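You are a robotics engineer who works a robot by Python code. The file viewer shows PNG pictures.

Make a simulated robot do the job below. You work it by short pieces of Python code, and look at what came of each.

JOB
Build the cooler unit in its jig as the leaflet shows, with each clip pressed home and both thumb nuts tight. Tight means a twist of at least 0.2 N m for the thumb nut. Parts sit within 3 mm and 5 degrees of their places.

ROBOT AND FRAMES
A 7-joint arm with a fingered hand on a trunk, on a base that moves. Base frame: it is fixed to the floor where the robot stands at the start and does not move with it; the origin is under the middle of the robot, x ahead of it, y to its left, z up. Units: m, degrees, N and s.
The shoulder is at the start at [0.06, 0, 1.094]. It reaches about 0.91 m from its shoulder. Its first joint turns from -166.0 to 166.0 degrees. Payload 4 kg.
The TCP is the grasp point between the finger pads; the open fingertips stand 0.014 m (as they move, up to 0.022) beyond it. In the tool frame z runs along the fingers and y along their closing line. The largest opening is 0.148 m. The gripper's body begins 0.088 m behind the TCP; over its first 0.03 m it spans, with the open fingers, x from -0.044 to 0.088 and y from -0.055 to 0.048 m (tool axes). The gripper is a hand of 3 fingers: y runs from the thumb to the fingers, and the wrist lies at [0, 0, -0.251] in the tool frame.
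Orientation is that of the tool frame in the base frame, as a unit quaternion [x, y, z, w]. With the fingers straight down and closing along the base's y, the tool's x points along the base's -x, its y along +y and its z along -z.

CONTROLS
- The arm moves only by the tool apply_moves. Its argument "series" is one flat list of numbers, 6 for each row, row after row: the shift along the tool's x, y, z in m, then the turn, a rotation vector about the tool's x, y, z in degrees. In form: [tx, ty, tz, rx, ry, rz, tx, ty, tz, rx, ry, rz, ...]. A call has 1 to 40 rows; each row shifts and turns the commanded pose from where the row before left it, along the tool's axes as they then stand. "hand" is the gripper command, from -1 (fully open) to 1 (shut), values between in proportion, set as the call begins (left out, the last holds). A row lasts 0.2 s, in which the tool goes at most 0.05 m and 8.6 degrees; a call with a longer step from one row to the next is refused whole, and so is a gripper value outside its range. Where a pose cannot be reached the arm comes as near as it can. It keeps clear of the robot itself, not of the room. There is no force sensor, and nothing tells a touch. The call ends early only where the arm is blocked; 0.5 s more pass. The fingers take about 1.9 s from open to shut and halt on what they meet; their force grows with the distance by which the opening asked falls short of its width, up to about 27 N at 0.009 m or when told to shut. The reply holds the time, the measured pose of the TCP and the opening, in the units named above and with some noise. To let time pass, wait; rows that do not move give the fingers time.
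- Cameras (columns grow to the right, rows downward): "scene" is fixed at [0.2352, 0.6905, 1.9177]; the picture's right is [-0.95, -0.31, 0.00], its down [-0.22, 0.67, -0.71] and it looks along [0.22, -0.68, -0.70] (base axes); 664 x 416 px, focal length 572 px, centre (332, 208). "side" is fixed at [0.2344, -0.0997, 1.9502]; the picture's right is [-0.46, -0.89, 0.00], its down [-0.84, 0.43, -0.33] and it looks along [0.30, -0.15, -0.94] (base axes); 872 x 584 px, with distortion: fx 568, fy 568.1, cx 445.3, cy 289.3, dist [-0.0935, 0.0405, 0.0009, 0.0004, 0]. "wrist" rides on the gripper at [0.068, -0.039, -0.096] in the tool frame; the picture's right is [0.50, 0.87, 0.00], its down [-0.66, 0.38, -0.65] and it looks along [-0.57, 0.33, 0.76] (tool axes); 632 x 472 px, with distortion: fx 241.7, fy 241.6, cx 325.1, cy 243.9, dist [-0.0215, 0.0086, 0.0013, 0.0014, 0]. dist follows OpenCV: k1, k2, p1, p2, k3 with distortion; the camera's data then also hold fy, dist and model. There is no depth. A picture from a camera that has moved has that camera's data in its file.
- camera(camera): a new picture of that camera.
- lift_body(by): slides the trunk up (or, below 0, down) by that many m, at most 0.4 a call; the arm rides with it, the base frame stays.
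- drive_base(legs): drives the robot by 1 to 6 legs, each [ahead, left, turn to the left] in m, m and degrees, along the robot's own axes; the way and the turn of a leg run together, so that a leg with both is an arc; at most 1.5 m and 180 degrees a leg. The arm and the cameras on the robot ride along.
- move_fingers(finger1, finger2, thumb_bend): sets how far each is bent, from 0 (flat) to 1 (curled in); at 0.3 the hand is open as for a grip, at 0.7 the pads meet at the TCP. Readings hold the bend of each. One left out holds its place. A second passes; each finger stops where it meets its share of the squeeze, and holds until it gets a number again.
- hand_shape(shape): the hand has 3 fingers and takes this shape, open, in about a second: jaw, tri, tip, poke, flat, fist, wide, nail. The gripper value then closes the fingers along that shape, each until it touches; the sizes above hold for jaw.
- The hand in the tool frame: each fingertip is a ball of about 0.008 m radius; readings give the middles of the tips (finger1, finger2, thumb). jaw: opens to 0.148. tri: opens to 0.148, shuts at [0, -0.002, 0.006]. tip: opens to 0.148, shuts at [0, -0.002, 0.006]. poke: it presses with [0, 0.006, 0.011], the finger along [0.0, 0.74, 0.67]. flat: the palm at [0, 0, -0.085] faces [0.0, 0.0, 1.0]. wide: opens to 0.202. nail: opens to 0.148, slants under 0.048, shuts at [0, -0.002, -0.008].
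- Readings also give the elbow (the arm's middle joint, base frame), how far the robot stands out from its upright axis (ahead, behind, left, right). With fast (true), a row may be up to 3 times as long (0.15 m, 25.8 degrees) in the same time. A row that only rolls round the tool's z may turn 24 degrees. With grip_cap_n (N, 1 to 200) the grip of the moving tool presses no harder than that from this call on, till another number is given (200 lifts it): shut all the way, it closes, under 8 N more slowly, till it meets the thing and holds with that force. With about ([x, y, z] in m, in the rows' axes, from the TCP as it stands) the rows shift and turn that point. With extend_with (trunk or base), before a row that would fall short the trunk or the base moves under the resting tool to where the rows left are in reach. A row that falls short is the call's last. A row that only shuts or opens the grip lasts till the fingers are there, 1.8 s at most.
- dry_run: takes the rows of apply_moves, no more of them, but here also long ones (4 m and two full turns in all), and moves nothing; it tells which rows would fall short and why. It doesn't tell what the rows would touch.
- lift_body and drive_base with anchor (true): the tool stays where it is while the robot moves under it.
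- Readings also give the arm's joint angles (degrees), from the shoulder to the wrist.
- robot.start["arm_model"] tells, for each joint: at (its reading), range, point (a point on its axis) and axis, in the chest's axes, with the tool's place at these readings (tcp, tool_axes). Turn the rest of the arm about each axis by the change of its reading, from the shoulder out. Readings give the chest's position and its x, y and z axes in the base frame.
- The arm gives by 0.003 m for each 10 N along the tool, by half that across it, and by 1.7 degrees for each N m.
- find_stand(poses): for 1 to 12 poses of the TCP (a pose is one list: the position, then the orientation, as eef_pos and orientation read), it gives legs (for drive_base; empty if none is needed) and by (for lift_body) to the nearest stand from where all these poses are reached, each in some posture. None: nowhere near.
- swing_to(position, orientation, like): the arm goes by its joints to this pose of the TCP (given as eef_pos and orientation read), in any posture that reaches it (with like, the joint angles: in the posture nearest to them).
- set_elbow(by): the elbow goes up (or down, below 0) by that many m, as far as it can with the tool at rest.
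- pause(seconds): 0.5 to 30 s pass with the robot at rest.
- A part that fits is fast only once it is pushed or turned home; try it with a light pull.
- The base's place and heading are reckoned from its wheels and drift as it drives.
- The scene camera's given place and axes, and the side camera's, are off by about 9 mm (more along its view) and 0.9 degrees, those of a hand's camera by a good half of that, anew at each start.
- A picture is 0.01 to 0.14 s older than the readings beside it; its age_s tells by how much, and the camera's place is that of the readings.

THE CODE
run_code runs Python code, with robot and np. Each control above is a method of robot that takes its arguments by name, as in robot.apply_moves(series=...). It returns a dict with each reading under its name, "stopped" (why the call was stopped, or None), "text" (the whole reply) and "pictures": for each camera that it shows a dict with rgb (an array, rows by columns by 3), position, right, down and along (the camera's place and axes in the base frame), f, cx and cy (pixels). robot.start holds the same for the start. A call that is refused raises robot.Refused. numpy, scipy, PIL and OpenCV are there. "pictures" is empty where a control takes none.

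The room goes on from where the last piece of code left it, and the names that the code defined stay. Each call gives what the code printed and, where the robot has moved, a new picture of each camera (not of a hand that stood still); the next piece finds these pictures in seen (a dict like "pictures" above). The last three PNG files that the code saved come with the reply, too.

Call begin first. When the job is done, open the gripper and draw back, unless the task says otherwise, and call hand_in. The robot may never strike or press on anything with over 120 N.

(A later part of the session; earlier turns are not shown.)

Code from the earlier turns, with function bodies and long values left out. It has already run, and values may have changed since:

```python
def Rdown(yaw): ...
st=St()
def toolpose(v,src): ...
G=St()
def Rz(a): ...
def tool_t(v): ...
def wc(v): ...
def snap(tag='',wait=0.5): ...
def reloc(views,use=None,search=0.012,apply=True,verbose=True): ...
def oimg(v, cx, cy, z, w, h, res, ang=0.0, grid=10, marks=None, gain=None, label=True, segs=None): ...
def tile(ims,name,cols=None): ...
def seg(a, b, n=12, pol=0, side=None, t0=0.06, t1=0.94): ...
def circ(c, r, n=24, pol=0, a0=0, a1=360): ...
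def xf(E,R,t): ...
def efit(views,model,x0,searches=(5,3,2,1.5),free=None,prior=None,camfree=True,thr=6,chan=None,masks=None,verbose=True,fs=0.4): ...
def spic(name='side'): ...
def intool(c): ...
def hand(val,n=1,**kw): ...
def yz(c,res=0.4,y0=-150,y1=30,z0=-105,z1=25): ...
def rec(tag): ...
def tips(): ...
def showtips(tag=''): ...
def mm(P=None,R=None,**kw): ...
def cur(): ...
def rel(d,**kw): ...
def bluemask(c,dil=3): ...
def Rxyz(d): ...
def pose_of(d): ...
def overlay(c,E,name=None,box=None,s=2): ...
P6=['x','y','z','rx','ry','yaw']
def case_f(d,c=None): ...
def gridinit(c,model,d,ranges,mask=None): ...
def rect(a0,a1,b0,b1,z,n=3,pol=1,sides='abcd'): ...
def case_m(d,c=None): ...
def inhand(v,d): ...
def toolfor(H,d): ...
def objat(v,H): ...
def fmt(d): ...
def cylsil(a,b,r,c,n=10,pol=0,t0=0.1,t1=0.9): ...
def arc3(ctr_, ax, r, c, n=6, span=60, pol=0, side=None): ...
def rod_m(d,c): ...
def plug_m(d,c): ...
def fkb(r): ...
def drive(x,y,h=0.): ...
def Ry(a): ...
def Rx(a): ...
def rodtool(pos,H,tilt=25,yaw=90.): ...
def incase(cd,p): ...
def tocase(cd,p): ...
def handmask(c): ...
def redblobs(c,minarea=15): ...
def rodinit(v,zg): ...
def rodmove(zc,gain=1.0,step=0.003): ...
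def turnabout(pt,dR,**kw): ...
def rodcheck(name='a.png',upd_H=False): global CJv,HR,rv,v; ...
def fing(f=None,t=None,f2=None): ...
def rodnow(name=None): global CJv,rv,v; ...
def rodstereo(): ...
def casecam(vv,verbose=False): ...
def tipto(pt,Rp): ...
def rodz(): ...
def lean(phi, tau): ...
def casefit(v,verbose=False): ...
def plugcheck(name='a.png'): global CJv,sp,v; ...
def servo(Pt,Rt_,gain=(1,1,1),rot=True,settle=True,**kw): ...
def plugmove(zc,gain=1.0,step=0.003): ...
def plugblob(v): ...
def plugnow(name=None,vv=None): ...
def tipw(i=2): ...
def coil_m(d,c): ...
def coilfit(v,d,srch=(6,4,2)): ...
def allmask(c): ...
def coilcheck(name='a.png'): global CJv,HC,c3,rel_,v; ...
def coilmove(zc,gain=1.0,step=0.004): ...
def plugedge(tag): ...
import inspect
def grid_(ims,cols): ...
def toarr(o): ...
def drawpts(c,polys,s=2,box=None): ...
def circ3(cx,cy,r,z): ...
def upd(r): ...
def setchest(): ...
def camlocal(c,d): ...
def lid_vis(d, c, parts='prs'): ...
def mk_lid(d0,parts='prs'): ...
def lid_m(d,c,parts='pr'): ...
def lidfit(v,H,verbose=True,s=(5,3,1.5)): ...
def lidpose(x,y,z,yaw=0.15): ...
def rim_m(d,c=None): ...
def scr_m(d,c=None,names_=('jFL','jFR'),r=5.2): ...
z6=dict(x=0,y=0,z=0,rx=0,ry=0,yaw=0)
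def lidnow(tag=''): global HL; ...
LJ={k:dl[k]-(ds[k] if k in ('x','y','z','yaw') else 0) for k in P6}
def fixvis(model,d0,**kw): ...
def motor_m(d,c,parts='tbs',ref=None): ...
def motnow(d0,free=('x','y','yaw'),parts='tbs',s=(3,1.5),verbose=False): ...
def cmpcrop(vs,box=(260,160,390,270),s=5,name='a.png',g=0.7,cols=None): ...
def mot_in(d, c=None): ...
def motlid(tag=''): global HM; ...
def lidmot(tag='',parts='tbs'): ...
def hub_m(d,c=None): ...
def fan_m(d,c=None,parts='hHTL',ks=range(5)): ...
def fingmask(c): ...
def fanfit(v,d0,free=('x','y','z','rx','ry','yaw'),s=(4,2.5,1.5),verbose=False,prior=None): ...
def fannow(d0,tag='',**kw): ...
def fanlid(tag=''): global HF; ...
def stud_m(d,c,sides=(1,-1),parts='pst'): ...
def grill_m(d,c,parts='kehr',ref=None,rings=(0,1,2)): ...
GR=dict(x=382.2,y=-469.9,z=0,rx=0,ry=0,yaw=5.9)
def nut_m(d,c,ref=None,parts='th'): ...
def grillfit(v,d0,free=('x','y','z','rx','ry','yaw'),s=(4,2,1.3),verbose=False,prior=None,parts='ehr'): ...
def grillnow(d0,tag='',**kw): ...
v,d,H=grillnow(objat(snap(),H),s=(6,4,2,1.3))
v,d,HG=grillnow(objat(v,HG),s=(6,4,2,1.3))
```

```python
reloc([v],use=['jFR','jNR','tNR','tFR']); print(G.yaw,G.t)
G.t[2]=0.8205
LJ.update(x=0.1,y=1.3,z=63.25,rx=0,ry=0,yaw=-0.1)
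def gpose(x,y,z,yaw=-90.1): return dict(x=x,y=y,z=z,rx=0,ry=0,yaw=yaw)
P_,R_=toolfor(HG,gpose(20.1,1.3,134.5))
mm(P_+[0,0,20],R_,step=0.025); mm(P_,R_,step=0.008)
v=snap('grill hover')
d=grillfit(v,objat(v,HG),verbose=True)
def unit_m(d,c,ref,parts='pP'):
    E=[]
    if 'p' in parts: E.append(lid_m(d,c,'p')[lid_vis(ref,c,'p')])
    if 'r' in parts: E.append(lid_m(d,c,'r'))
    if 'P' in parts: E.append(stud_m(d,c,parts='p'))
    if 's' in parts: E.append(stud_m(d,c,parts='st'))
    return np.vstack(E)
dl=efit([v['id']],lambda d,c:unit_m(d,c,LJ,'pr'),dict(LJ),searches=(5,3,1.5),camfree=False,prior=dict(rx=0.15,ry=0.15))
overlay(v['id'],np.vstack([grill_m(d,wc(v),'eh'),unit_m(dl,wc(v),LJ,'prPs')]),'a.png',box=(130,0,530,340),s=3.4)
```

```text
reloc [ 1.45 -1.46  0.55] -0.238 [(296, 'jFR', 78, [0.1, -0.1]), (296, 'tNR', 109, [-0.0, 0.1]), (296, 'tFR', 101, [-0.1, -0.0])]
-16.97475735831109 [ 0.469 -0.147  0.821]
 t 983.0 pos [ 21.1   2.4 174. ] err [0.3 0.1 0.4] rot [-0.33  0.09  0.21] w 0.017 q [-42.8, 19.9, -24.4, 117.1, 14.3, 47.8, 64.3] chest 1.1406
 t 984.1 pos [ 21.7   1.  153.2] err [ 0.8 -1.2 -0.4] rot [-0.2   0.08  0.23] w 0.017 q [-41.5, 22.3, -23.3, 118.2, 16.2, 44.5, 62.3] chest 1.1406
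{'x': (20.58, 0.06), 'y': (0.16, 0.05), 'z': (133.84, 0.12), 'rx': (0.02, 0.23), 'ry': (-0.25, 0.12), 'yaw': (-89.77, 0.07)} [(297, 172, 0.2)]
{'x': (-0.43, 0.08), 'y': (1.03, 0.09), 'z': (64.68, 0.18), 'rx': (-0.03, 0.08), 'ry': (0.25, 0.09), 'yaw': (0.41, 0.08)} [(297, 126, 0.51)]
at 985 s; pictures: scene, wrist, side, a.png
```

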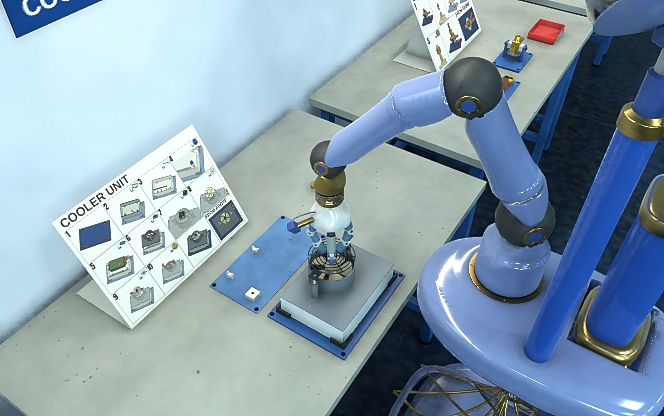

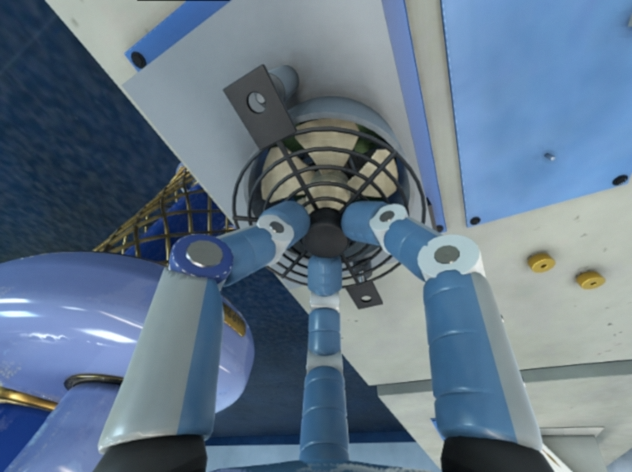

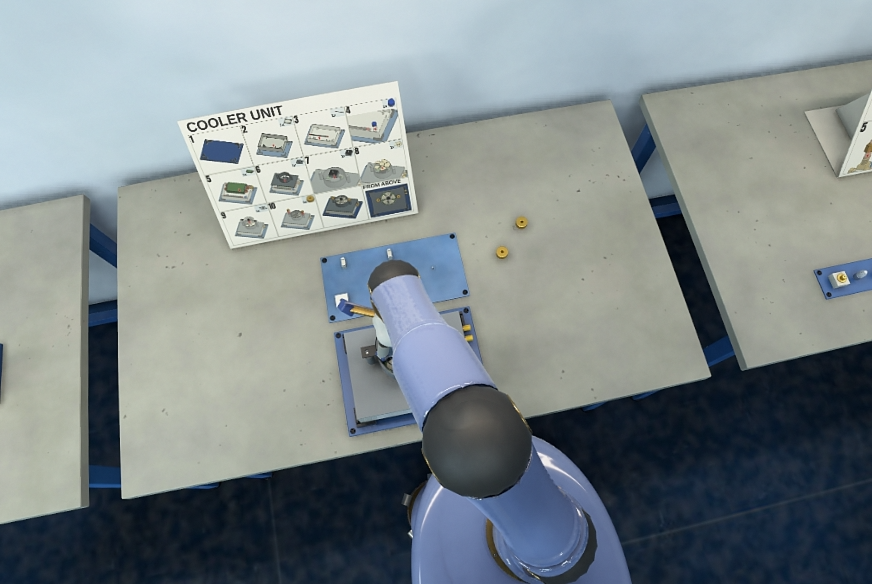

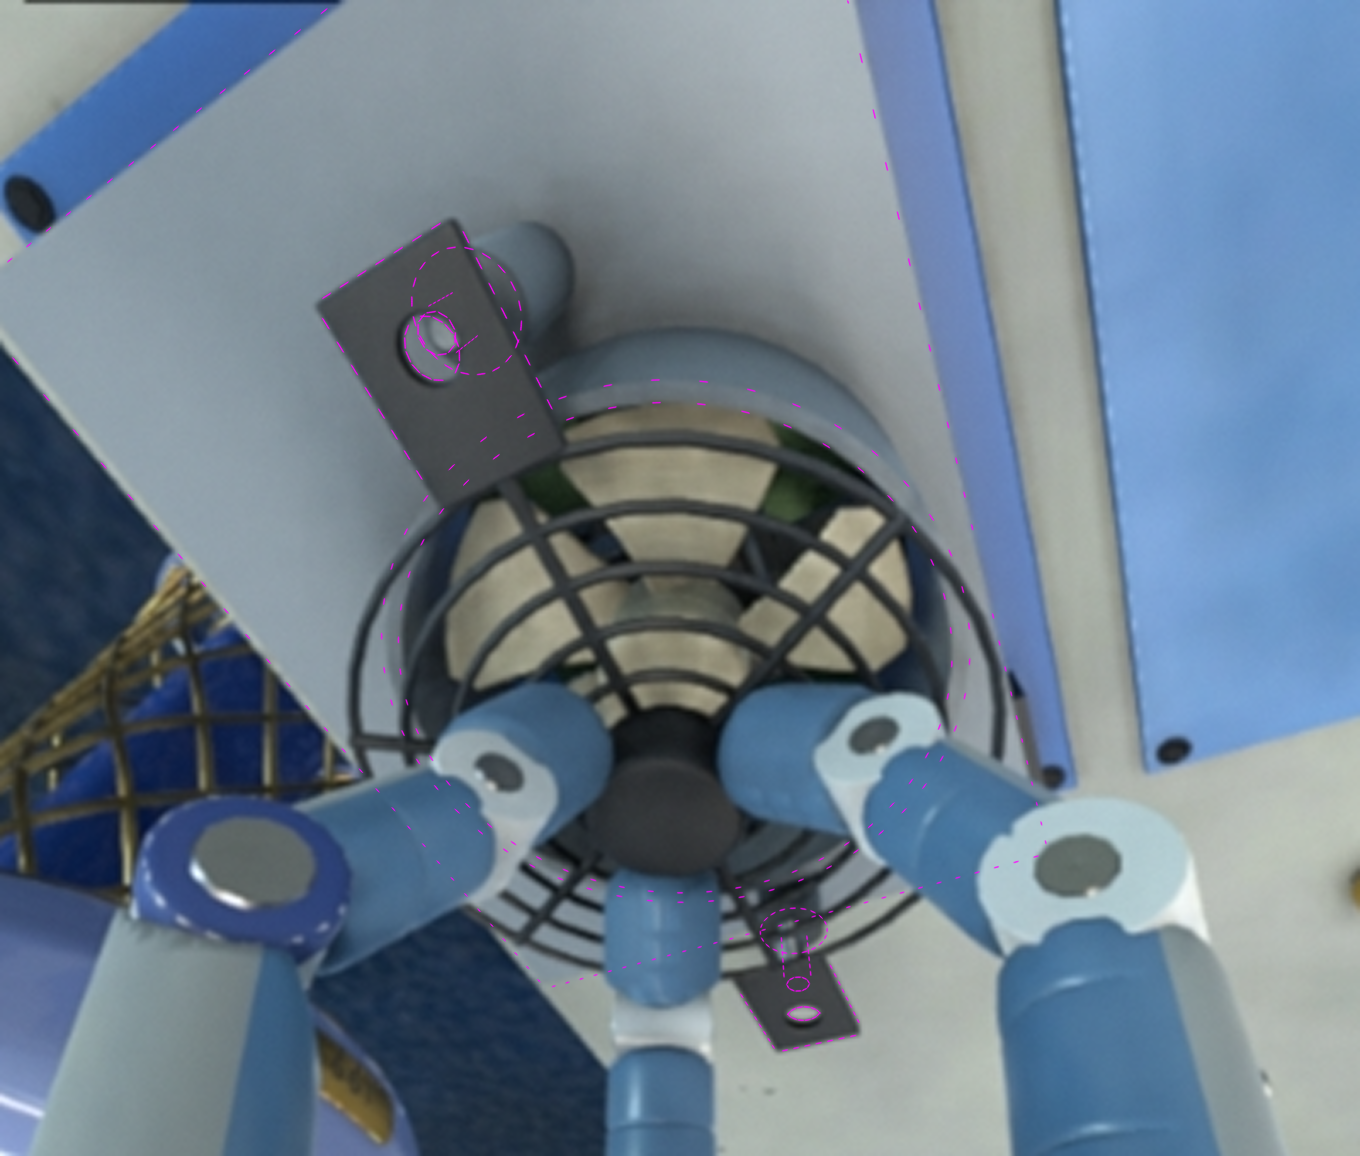

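```python
def grillunit(v=None,tag=''):
    global HG
    if v is None: v=snap(tag)
    d=grillfit(v,objat(v,HG),s=(3,2,1.3),prior=dict(rx=0.4,ry=0.4)); HG=inhand(v,d)
    dl=efit([v['id']],lambda d,c:unit_m(d,c,LJ,'p'),dict(LJ),searches=(4,2,1.5),camfree=False,prior=dict(rx=0.1,ry=0.1),verbose=False)
    Ro,to=pose_of(dl); Rg_,tg_=pose_of(d); o=[]
    for s in (1,-1):
        h=Rg_@np.array([-s*69.9,0,0])+tg_
        o.append(Ro.T@(h-to)-[20.05,s*69.9,63.0])
    o=np.array(o); m=o.mean(0); yw=-np.degrees((o[0,0]-o[1,0])/139.8)
    print('hole-stud L',o[0].round(2),'R',o[1].round(2),'mean',m.round(2),'yaw',round(yw,2),'lid',fmt(dl),'tilt',round(d['rx'],2),round(d['ry'],2))
    return v,d,dl,m,yw
v,d,dl,m,yw=grillunit(v)
def ovg(v,d,dl):
    E=np.vstack([grill_m(d,wc(v),'eh'),unit_m(dl,wc(v),LJ,'pPs')])
    a=overlay(v['id'],E,box=(210,50,320,160),s=6); b=overlay(v['id'],E,box=(330,250,405,325),s=8.8)
    tile([a,b],'a.png',cols=2)
ovg(v,d,dl)
```

```text
hole-stud L [ 0.69 -0.02  4.52] R [ 1.55 -0.01  5.1 ] mean [ 1.12 -0.02  4.81] yaw 0.35 lid {'x': -0.6, 'y': 0.22, 'z': 66.04, 'rx': -0.0, 'ry': 0.02, 'yaw': -0.13} tilt -0.0 -0.24
at 985 s; pictures: a.png
```

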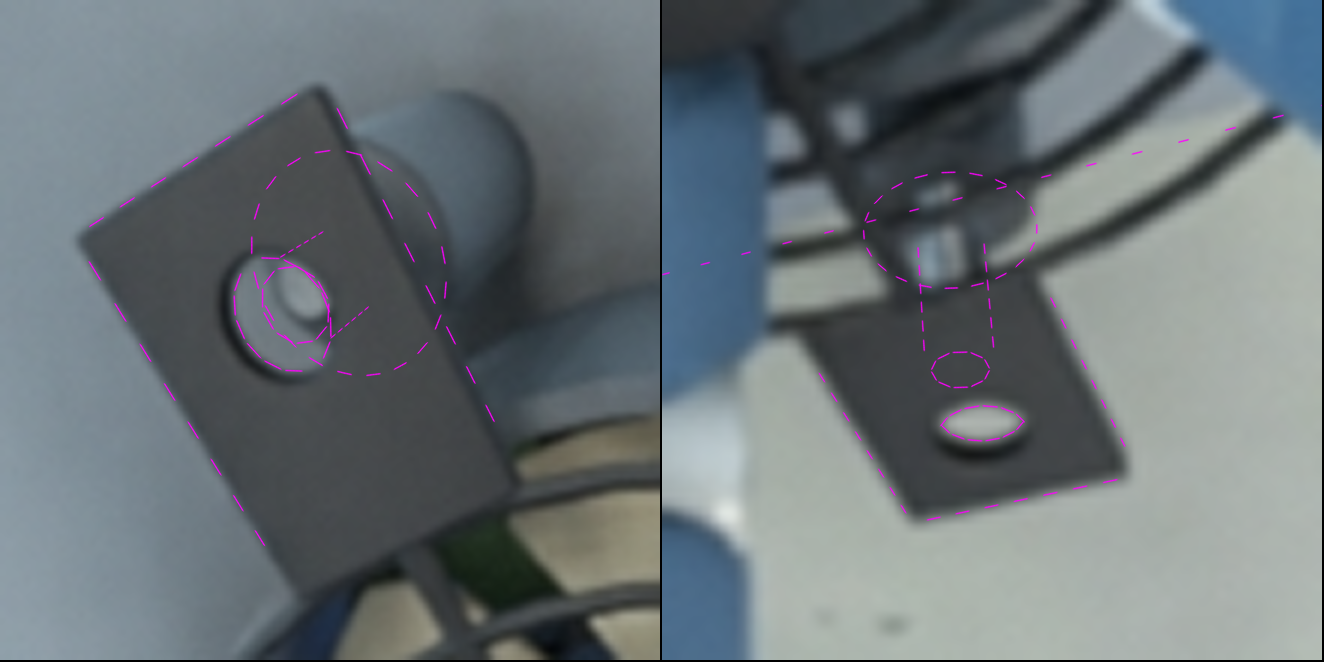

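```python
ds=efit([v['id']],lambda d,c:scr_m(d,c,('jNL','jFR','tNR','tFR')),dict(z6,r=5.8),searches=(3,2,1.5),free=['x','y','z','yaw'],camfree=False)
print(st.r['chest position'],st.r['trunk travel left (down, up)'])
for src in ('fk','eef','cam','cmd'): print(src,np.round(toolpose(v,src)[0]*1000,1))
d2=dict(LJ); d2['z']=63.25+ds['z']
dl2=efit([v['id']],lambda d,c:unit_m(d,c,LJ,'p'),d2,searches=(3,2,1.5),camfree=False,free=['x','y','yaw'])
overlay(v['id'],unit_m(dl2,wc(v),LJ,'pPsr'),'a.png',box=(110,0,470,310),s=4)
```

```text
{'x': (0.44, 0.13), 'y': (-0.2, 0.13), 'z': (0.58, 0.14), 'yaw': (-0.01, 0.04)} [(297, 76, 0.27)]
[0.0506, -0.1756, 1.1406] [-0.576, 0.014]
fk [ 490.5 -151.5  975.2]
eef [ 489.1 -151.7  973. ]
cam [ 487.6 -151.6  972.4]
cmd [ 489.6 -150.9  974.1]
{'x': (-0.26, 0.11), 'y': (0.72, 0.09), 'yaw': (-0.17, 0.1)} [(297, 68, 0.33)]
at 985 s; pictures: a.png
```

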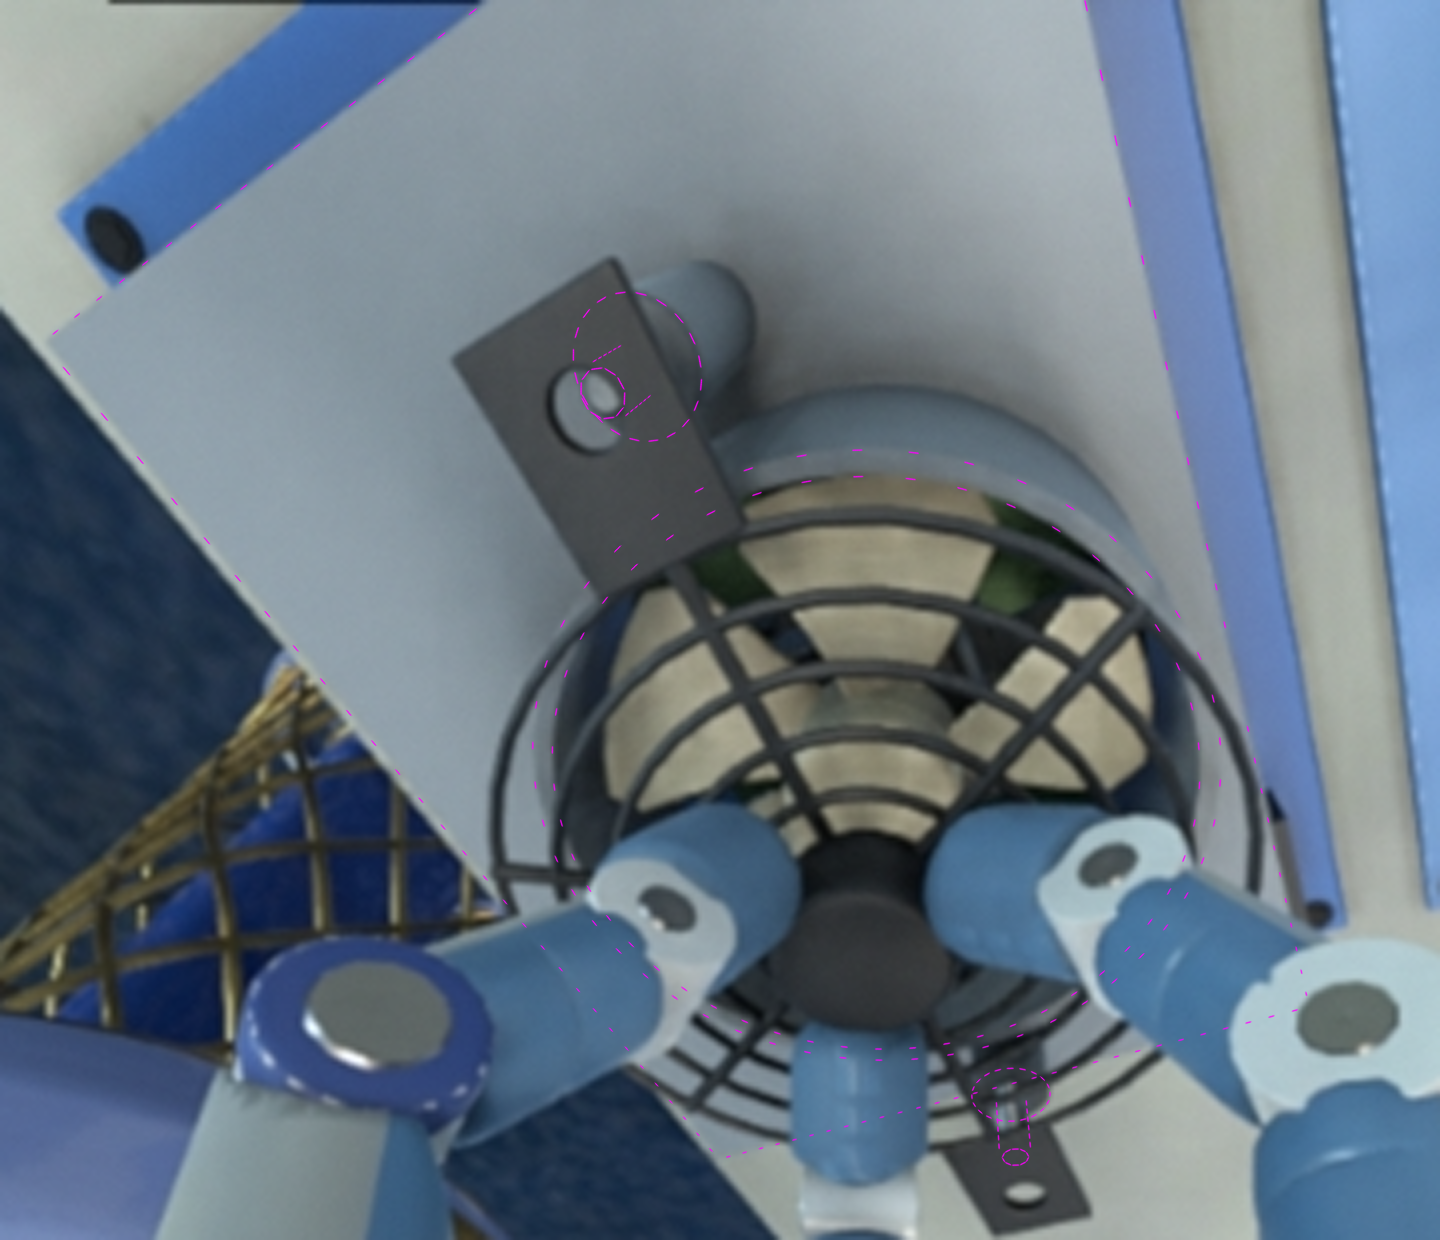

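```python
def grillunit(v=None,tag=''):
    global HG
    if v is None: v=snap(tag)
    d=grillfit(v,objat(v,HG),s=(3,2,1.3),prior=dict(rx=0.4,ry=0.4)); HG=inhand(v,d)
    ds=efit([v['id']],lambda d,c:scr_m(d,c,('jNL','jFR','tNR','tFR')),dict(z6,r=5.8),searches=(3,2,1.5),free=['x','y','z','yaw'],camfree=False,verbose=False)
    d2=dict(x=-0.7+ds['x'],y=0.92+ds['y'],z=63.25+ds['z'],rx=0,ry=0,yaw=-0.16+ds['yaw'])
    dl=efit([v['id']],lambda d,c:unit_m(d,c,LJ,'p'),d2,searches=(1.8,1.3),camfree=False,free=['x','y','yaw'],verbose=False)
    Ro,to=pose_of(dl); Rg_,tg_=pose_of(d); o=[]
    for s in (1,-1):
        h=Rg_@np.array([-s*69.9,0,0])+tg_
        o.append(Ro.T@(h-to)-[20.05,s*69.9,63.0])
    o=np.array(o); m=o.mean(0); yw=-np.degrees((o[0,0]-o[1,0])/139.8)
    print('hole-stud L',o[0].round(2),'R',o[1].round(2),'mean',m.round(2),'yaw',round(yw,2),'lid-scr',[round(float(dl[k]-ds[k]),2) for k in ('x','y','yaw')],'tilt',round(d['rx'],2),round(d['ry'],2))
    return v,d,dl,m,yw
v,d,dl,m,yw=grillunit(v)
p,R=cur(); mm(p+[-0.8*m[0],-0.8*m[1],-(m[2]-2.0)],Rz(-0.8*yw)@R,step=0.002)
v,d,dl,m,yw=grillunit(); ovg(v,d,dl)
```

```text
hole-stud L [ 0.31 -0.53  6.72] R [ 1.2  -0.53  7.32] mean [ 0.76 -0.53  7.02] yaw 0.37 lid-scr [-0.66, 0.94, -0.13] tilt 0.01 -0.25
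 t 985.5 pos [ 20.1   2.7 148.1] err [-0.1  0.1 -0.5] rot [-0.17  0.03  0.04] w 0.017 q [-41.6, 22.8, -23.1, 118.6, 16.7, 43.6, 62.6] chest 1.1406
hole-stud L [-0.4   0.32  1.49] R [-0.76  0.32  2.05] mean [-0.58  0.32  1.77] yaw -0.15 lid-scr [-0.59, 0.85, -0.14] tilt 0.03 -0.23
at 986 s; pictures: scene, wrist, side, a.png
```

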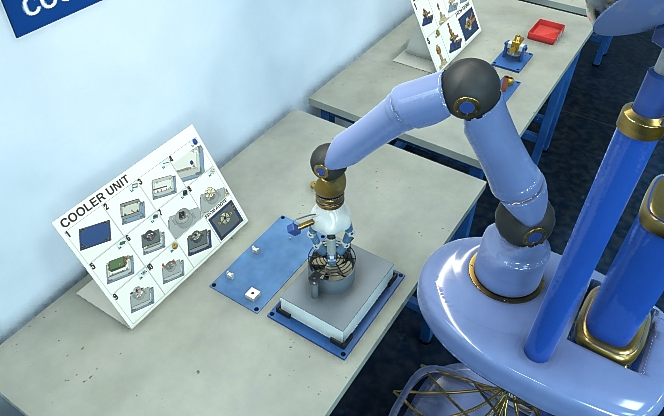

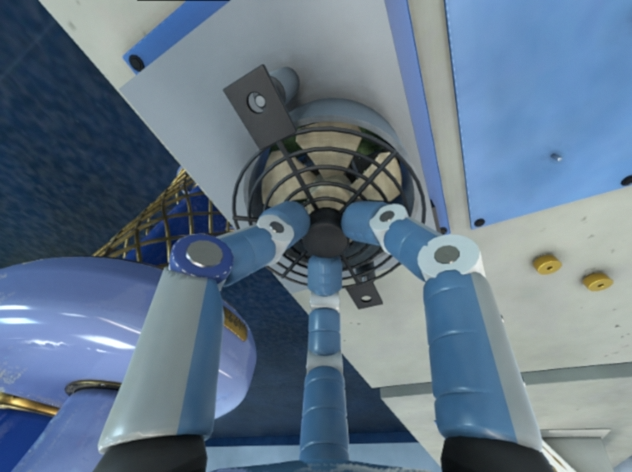

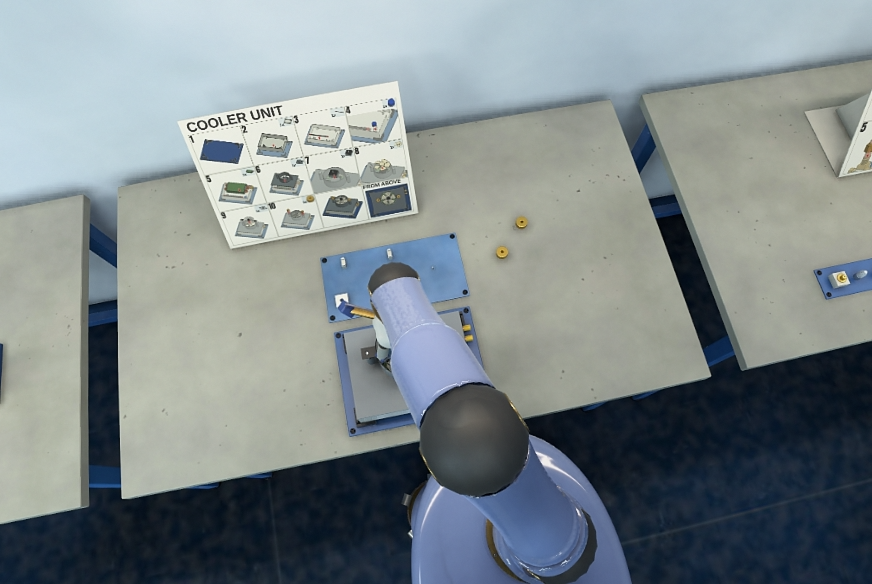

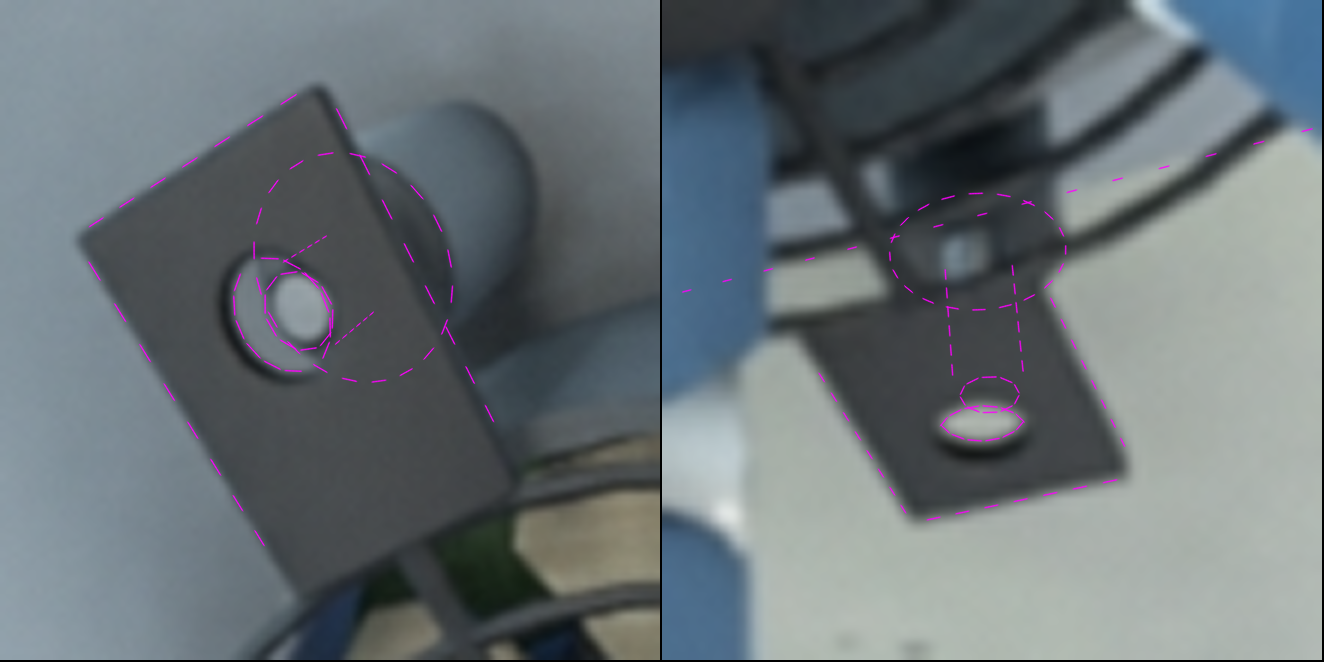

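```python
p,R=cur(); mm(p+[0.35,-0.15,0],Rz(0.08)@R); rel([0,0,-5],step=0.001)
v,d,dl,m,yw=grillunit(); ovg(v,d,dl); showtips()
```

```text
t 986.3 pos [ 19.7   2.6 148.3] err [-0.8  0.1 -0.3] rot [-0.13  0.09 -0.02] w 0.017 q [-41.6, 22.7, -23.1, 118.7, 16.7, 43.6, 62.6] chest 1.1406
 t 987.7 pos [ 21.    2.2 143.1] err [ 0.5 -0.3 -0.4] rot [-0.15  0.07 -0.15] w 0.017 q [-41.2, 23.5, -22.9, 118.6, 17.1, 43.0, 62.2] chest 1.1406
hole-stud L [ 0.8   0.57 -3.56] R [ 0.49  0.57 -3.11] mean [ 0.64  0.57 -3.33] yaw -0.13 lid-scr [-0.56, 0.77, -0.19] tilt 0.05 -0.18
 w 0.017 r [19.1 20.  18. ] tips [[16.1, 10.2, 6.0], [-17.4, 9.8, 6.8], [-0.2, -18.0, 7.3]]
at 988 s; pictures: scene, wrist, side, a.png
```

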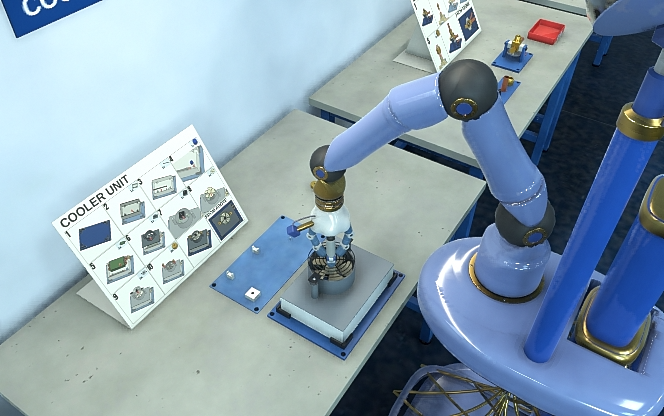

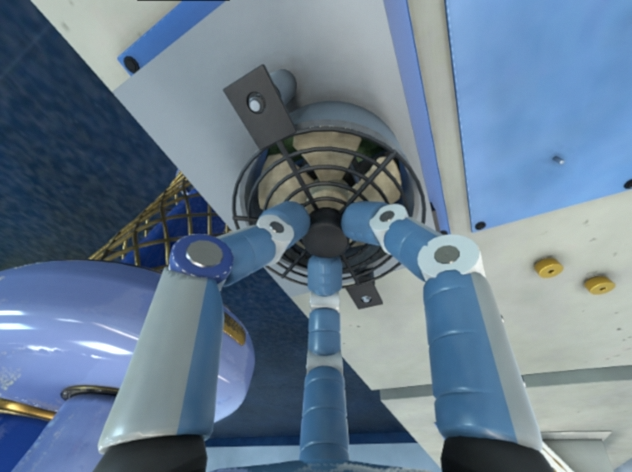

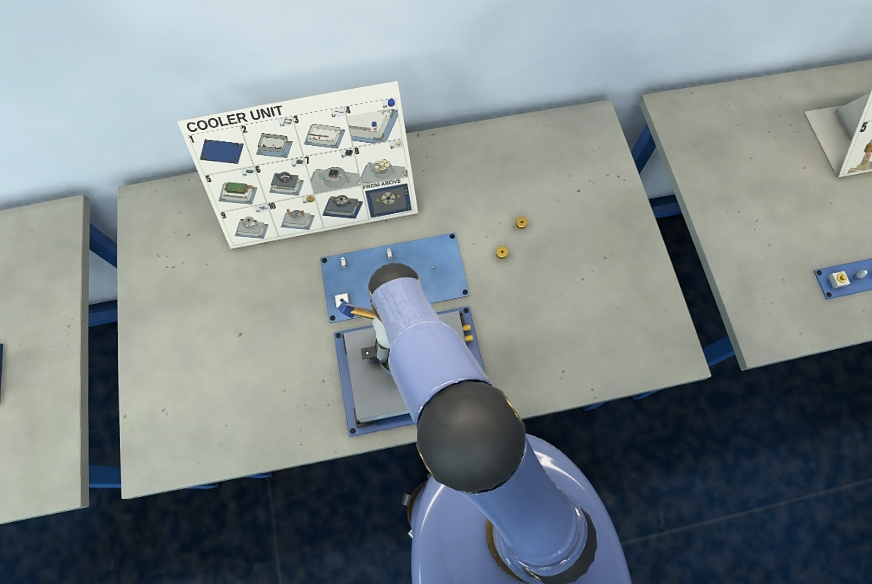

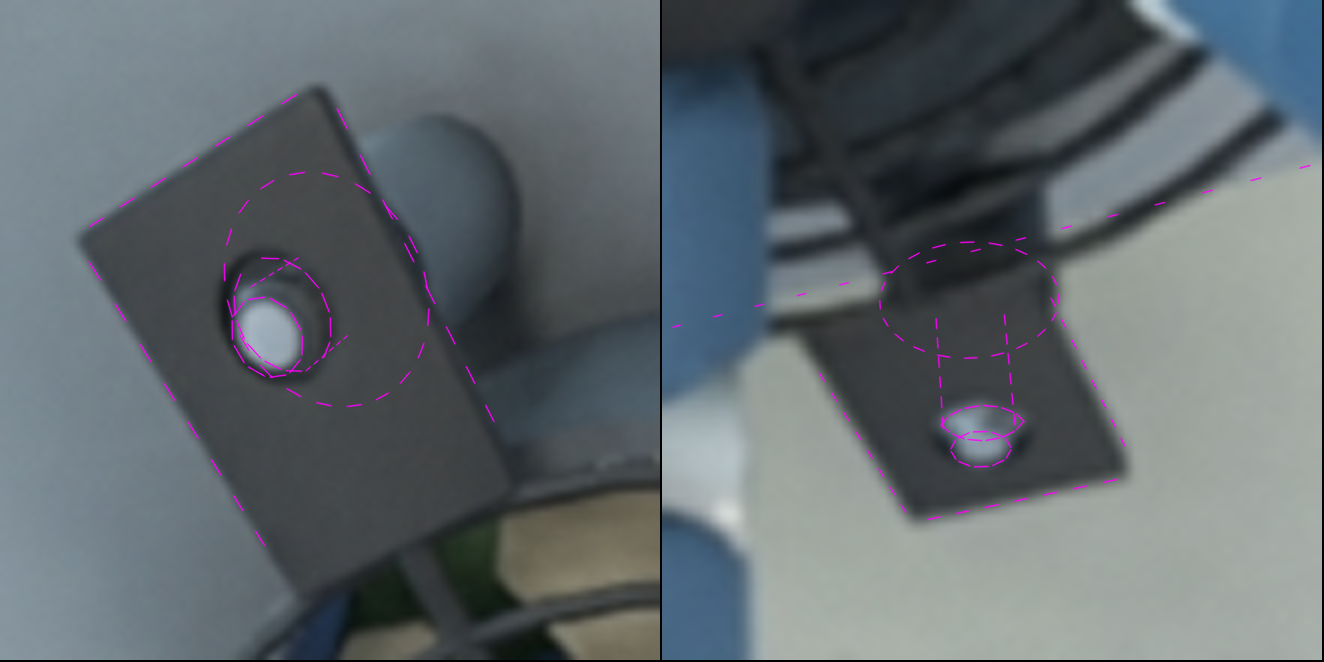

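```python
rel([-0.6,-0.5,-11],step=0.002); v,d,dl,m,yw=grillunit()
rel([-0.5*m[0],-0.5*m[1],-(m[2]+16)-1.0],step=0.001); v,d,dl,m,yw=grillunit()
rel([0,0,-3],step=0.001); v,d,dl,m,yw=grillunit(); ovg(v,d,dl); showtips()
```

```text
t 989.8 pos [ 19.6   1.9 131.8] err [-0.4 -0.1 -0.8] rot [-0.15  0.08 -0.09] w 0.017 q [-40.7, 24.7, -22.2, 119.4, 18.1, 41.1, 61.3] chest 1.1406
hole-stud L [ -1.04  -0.06 -14.77] R [ -0.79  -0.06 -14.19] mean [ -0.91  -0.06 -14.48] yaw 0.1 lid-scr [-0.6, 0.81, -0.22] tilt 0.2 -0.24
 t 990.9 pos [ 20.2   1.7 130.6] err [-0.2 -0.4  0.5] rot [-0.16  0.09 -0.02] w 0.0169 q [-40.5, 24.9, -22.1, 119.4, 18.2, 40.9, 61.0] chest 1.1407
hole-stud L [ -0.53  -0.67 -16.02] R [ -0.59  -0.67 -15.66] mean [ -0.56  -0.67 -15.84] yaw -0.02 lid-scr [-0.48, 0.95, -0.16] tilt 0.27 -0.15
 t 992.5 pos [ 20.3   1.4 130.4] err [-0.1 -0.6  3.3] rot [-0.16 -0.03 -0.07] w 0.0169 q [-40.5, 24.9, -22.1, 119.5, 18.2, 40.7, 61.1] chest 1.1407
hole-stud L [ -0.43  -0.67 -16.13] R [ -0.46  -0.67 -15.68] mean [ -0.45  -0.67 -15.9 ] yaw -0.01 lid-scr [-0.44, 0.86, -0.18] tilt 0.23 -0.18
 w 0.0169 r [18.9 20.  18. ] tips [[16.4, 9.4, 6.2], [-17.4, 9.8, 6.8], [-0.2, -18.0, 7.3]]
at 993 s; pictures: scene, wrist, side, a.png
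```

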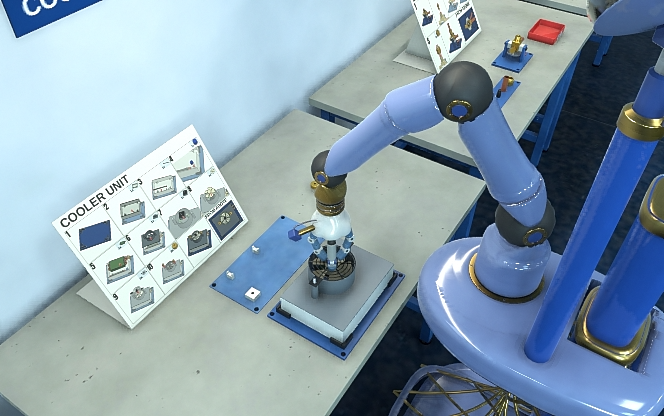

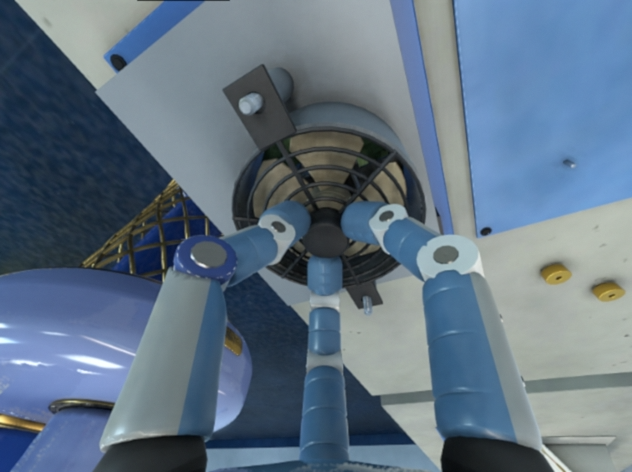

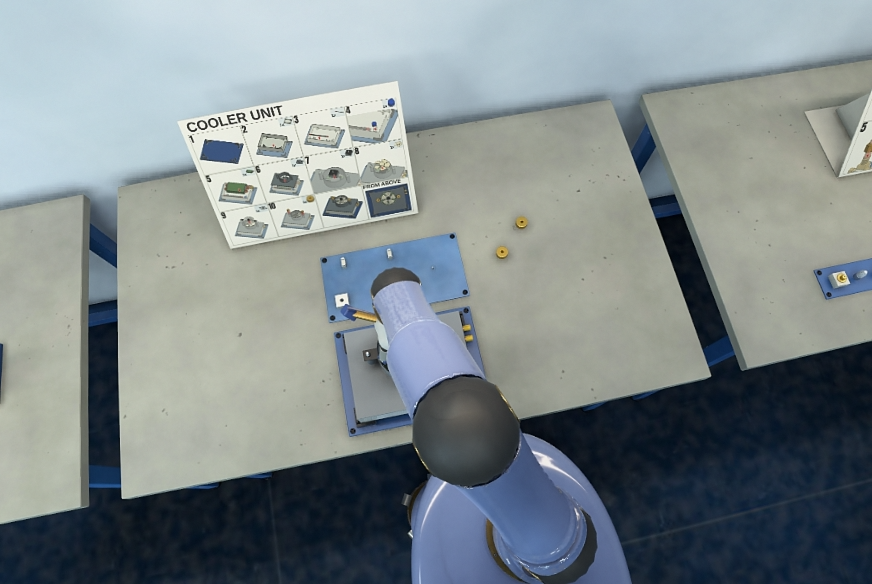

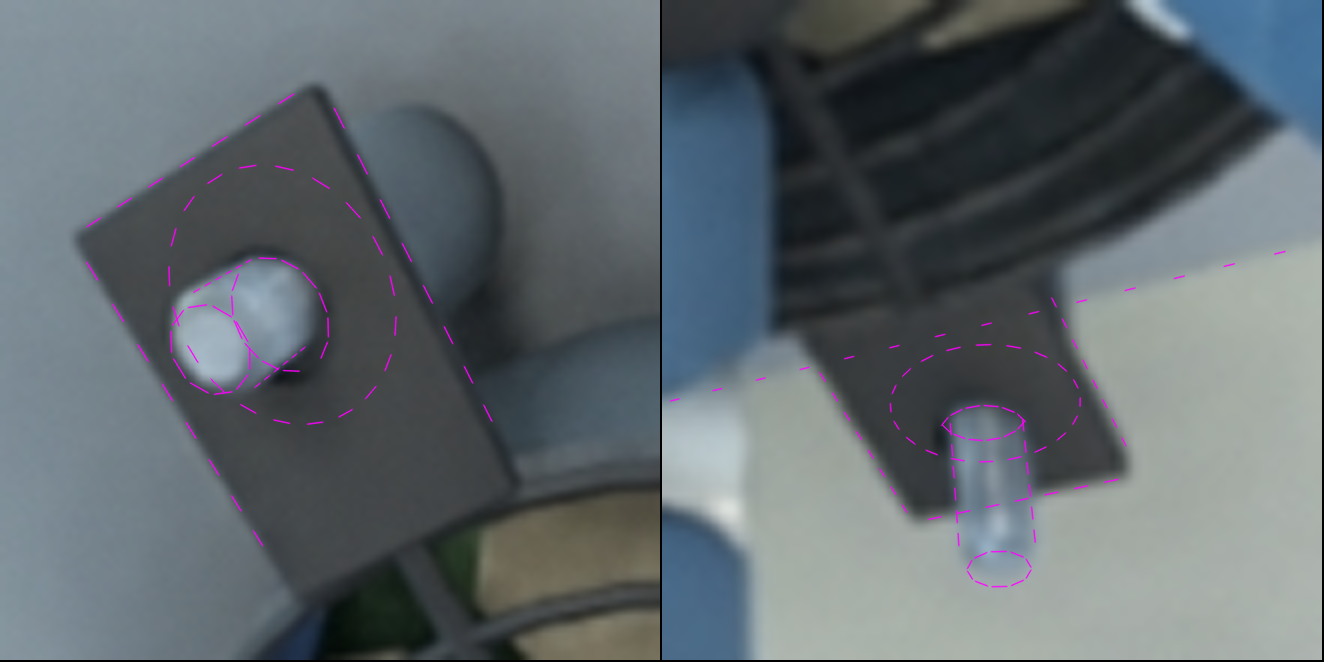

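```python
rel([0.2,0.3,3.4],step=0.001)
hand(0.45,n=2,grip_cap_n=8); showtips()
v=snap('grill released')
d=grillfit(v,d,s=(4,2,1.3),verbose=True)
rel([0,0,45],step=0.012)
CHZ=1.1415; setchest(); G.t[2]=0.82
mm([120,-150,175],Rdown(-70))
mm([209.5,-237.6,100],Rdown(-15))
mm([209.5,-237.6,32],Rdown(-15),step=0.02)
v=snap('nut1 pre')
ims=[oimg(v['id'],209.5,-237.6,12,60,60,0.08,grid=10)]
tile(ims,'a.png')
```

```text
t 994.2 pos [ 20.2   2.  130.8] err [-0.4 -0.4  0.3] rot [-0.12  0.11 -0.04] w 0.0169 q [-40.5, 24.9, -22.1, 119.3, 18.2, 41.0, 61.1] chest 1.1406
 w 0.0416 r [29.1 29.1 29. ] tips [[25.4, 14.2, 5.8], [-24.7, 15.3, 6.2], [0.1, -29.0, 6.1]]
{'x': (18.65, 0.07), 'y': (0.35, 0.05), 'z': (110.48, 0.13), 'rx': (0.2, 0.25), 'ry': (-0.2, 0.14), 'yaw': (-90.12, 0.08)} [(303, 142, 0.22)]
 t 997.8 pos [ 21.7   1.5 175.3] err [ 1.1 -0.8 -0.2] rot [-0.13  0.08 -0.01] w 0.0417 q [-42.3, 19.7, -24.0, 117.1, 14.3, 47.8, 64.6] chest 1.1406
 t 1000.9 pos [ 120.5 -149.5  173.3] err [ 0.5  0.5 -1.7] rot [ 0.03  0.25 -0.08] w 0.0417 q [-9.2, 27.0, -11.5, 103.8, 6.8, 50.1, -25.5] chest 1.1406
 t 1003.8 pos [ 209.7 -237.7   99.3] err [ 0.2 -0.1 -0.7] rot [-0.3  -0.11  0.04] w 0.0417 q [9.2, 47.3, 0.3, 81.2, -0.6, 51.3, -83.8] chest 1.1409
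 t 1005.1 pos [ 209.4 -236.6   29.7] err [-0.1  1.  -2.3] rot [-0.31 -0.05  0.08] w 0.0417 q [9.3, 54.7, 0.6, 80.9, -1.1, 44.3, -83.4] chest 1.1409
at 1006 s; pictures: scene, wrist, side, a.png
```

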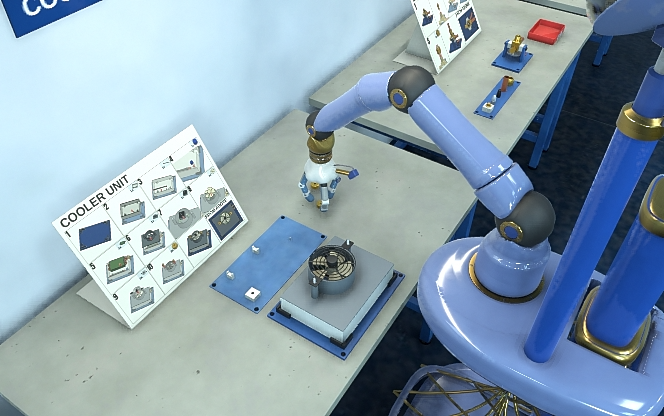

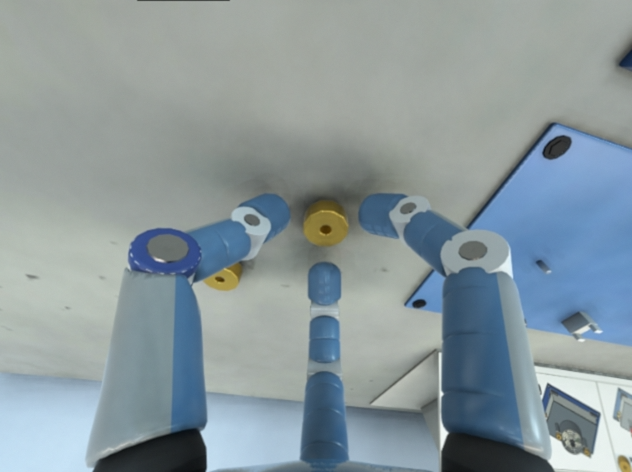

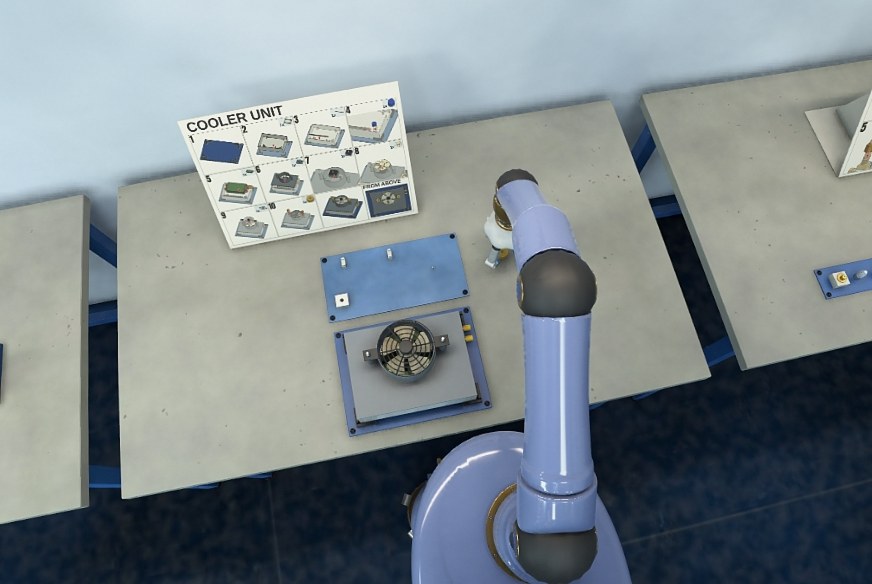

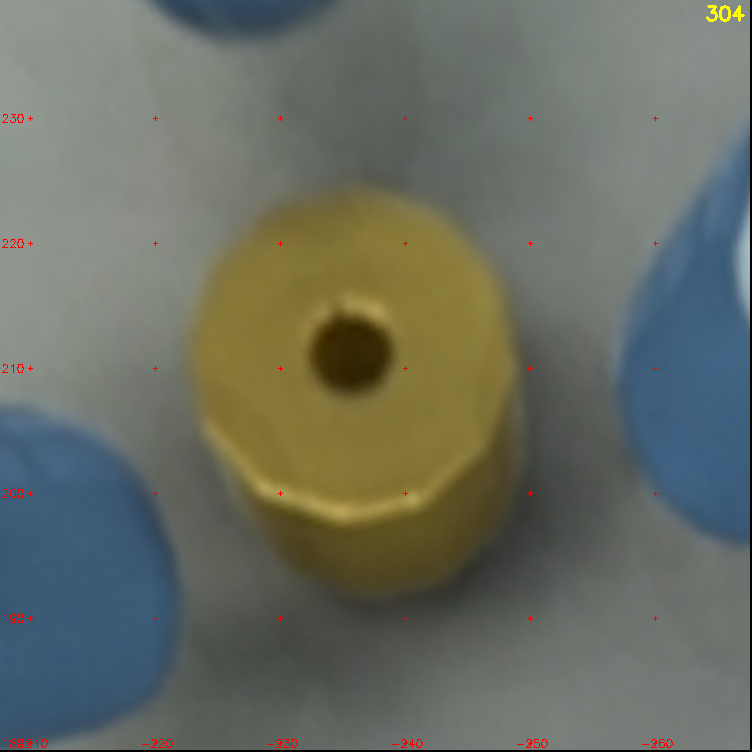

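```python
NG=dict(zt=11.8,R=13.0,rh=3.2,zb=0.3)
YC=[0.8,0.5,-1.3]
def nut_m(d,c,ref=None,parts='tbsh'):
    g=dict(NG); g.update({k:d[k] for k in d if k in NG})
    C_=camlocal(c,ref or d)['position']*1000; E=[]
    ap=g['R']*np.cos(np.radians(15)); hw=g['R']*np.sin(np.radians(15))
    for k in range(12):
        a=np.radians(15+30*k); n_=np.array([np.cos(a),np.sin(a)]); t_=np.array([-n_[1],n_[0]])
        facing=(C_[:2]@n_-12.5)/np.linalg.norm(C_[:2])
        S_=lambda z: seg([*(n_*ap-t_*hw),z],[*(n_*ap+t_*hw),z],n=3,side=[*n_,0],pol=-1,t0=0.25,t1=0.75)
        if facing<-0.1 and 't' in parts: E.append(S_(g['zt']))
        if facing>0.1 and 'b' in parts: E.append(S_(g['zb']))
    if 'h' in parts: E.append(circ([0,0,g['zt']-0.3],g['rh'],n=14,pol=-1))
    return xf(np.vstack(E),*pose_of(d))
d1=dict(x=211.3,y=-235.7,z=0,rx=0,ry=0,yaw=0,**NG)
N1=efit([304],lambda d,c:nut_m(d,c,ref=d1),d1,searches=(3,2,1.5),free=['x','y','yaw','zt','R','rh'],chan=YC,camfree=False)
d2=dict(x=272.5,y=-297.8,z=0,rx=0,ry=0,yaw=0,**NG)
N2=efit([274,275,185],lambda d,c:nut_m(d,c,ref=d2),d2,searches=(3,2,1.5),free=['x','y','yaw','zt','R','rh'],chan=YC)
overlay(304,nut_m(N1,wc(304)),'a.png',box=(290,190,360,260),s=12)
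```

```text
{'x': (212.08, 0.23), 'y': (-235.51, 0.1), 'yaw': (-2.67, 2.9), 'zt': (10.53, 0.41), 'R': (13.42, 0.14), 'rh': (3.27, 0.11)} [(304, 49, 0.09)]
{'x': (272.72, 0.38), 'y': (-298.0, 0.34), 'yaw': (-5.35, 2.12), 'zt': (10.76, 0.28), 'R': (13.18, 0.1), 'rh': (3.17, 0.07)} [(274, 47, 0.07), (275, 47, 0.12), (185, 45, 0.11)]
at 1006 s; pictures: a.png
```

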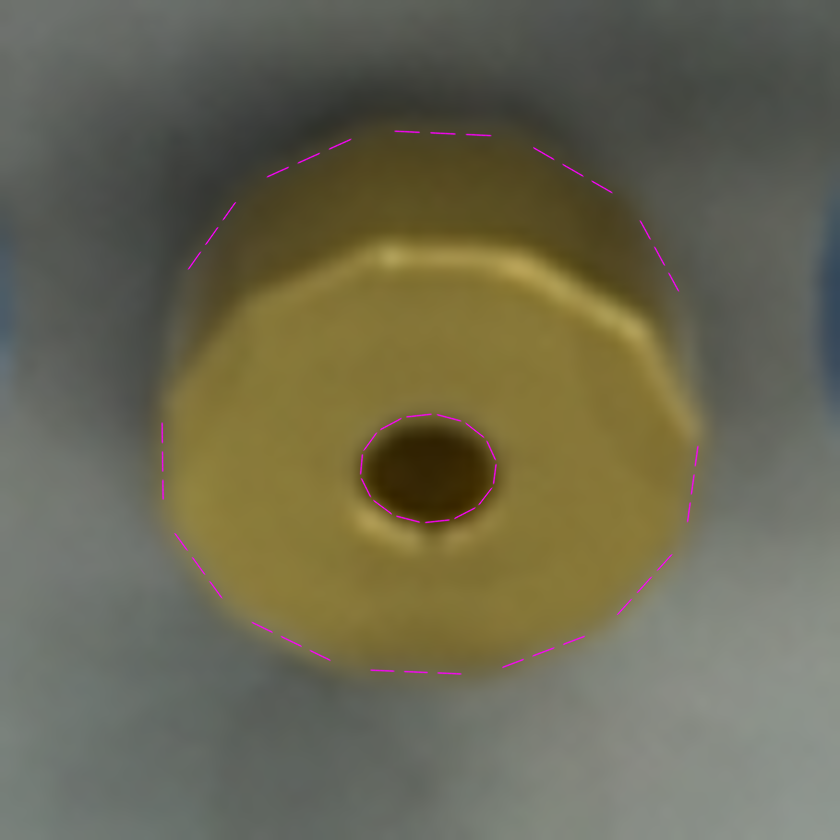

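```python
NG.update(zt=10.8,R=13.25,rh=3.2)
def nutnow(d0,free=('x','y','yaw'),s=(4,2,1.5),prior=None,v=None,parts='tbh',quiet=False):
    if v is None: v=snap('nut')
    d=efit([v['id']],lambda d,c:nut_m(d,c,ref=d0,parts=parts),{k:d0[k] for k in P6},searches=s,free=list(free),chan=YC,camfree=False,verbose=False,prior=prior)
    p,R=tool_t(v); H=inhand(v,d)
    if not quiet: print('nut',fmt(d),'tcp',(p*1000).round(1),'inhand',H[1].round(2))
    return v,d,H
N1={k:N1[k] for k in P6}
p,R=cur(); mm(p+[2.5,1.1,-11],Rdown(-18),step=0.004)
v,d,H=nutnow(N1); p,R=tool_t(v)
rel([0.8*(d['x']-p[0]*1e3),0.8*(d['y']-p[1]*1e3),14.8-p[2]*1e3],step=0.0015)
v,d,H=nutnow(N1)
rel([0,0,-1.0]); v,d,H=nutnow(N1); showtips()
```

```text
t 1006.7 pos [ 211.3 -234.6   19.6] err [-0.7  1.9 -1.4] rot [-0.27  0.1  -0.11] w 0.0417 q [8.6, 56.2, -0.1, 80.0, -0.3, 43.8, -80.5] chest 1.1409
nut {'x': 213.04, 'y': -236.03, 'z': 0.0, 'rx': 0.0, 'ry': 0.0, 'yaw': -2.81} tcp [ 210.8 -235.4   19.7] inhand [-2.29  0.19 19.69]
 t 1008.3 pos [ 212.7 -236.4   14.8] err [-1.   0.6 -1.4] rot [-0.17  0.15 -0.14] w 0.0417 q [8.9, 57.0, 0.0, 79.3, -0.3, 43.8, -80.7] chest 1.1409
nut {'x': 213.3, 'y': -235.44, 'z': 0.0, 'rx': 0.0, 'ry': 0.0, 'yaw': -3.28} tcp [ 213.2 -236.5   15.6] inhand [ 0.23  1.13 15.59]
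 t 1009.2 pos [ 213.  -236.5   14.7] err [-0.7  0.5 -0.4] rot [-0.22  0.05 -0.14] w 0.0419 q [8.9, 57.0, 0.0, 79.3, -0.3, 43.7, -80.7] chest 1.1409
nut {'x': 212.84, 'y': -235.45, 'z': 0.0, 'rx': 0.0, 'ry': 0.0, 'yaw': -3.29} tcp [ 212.9 -236.5   15. ] inhand [ 0.39  1.03 14.95]
 w 0.042 r [27.7 27.8 29. ] tips [[23.9, 14.0, 6.5], [-24.2, 13.7, 6.7], [0.1, -29.0, 6.1]]
at 1010 s; pictures: scene, wrist, side
```

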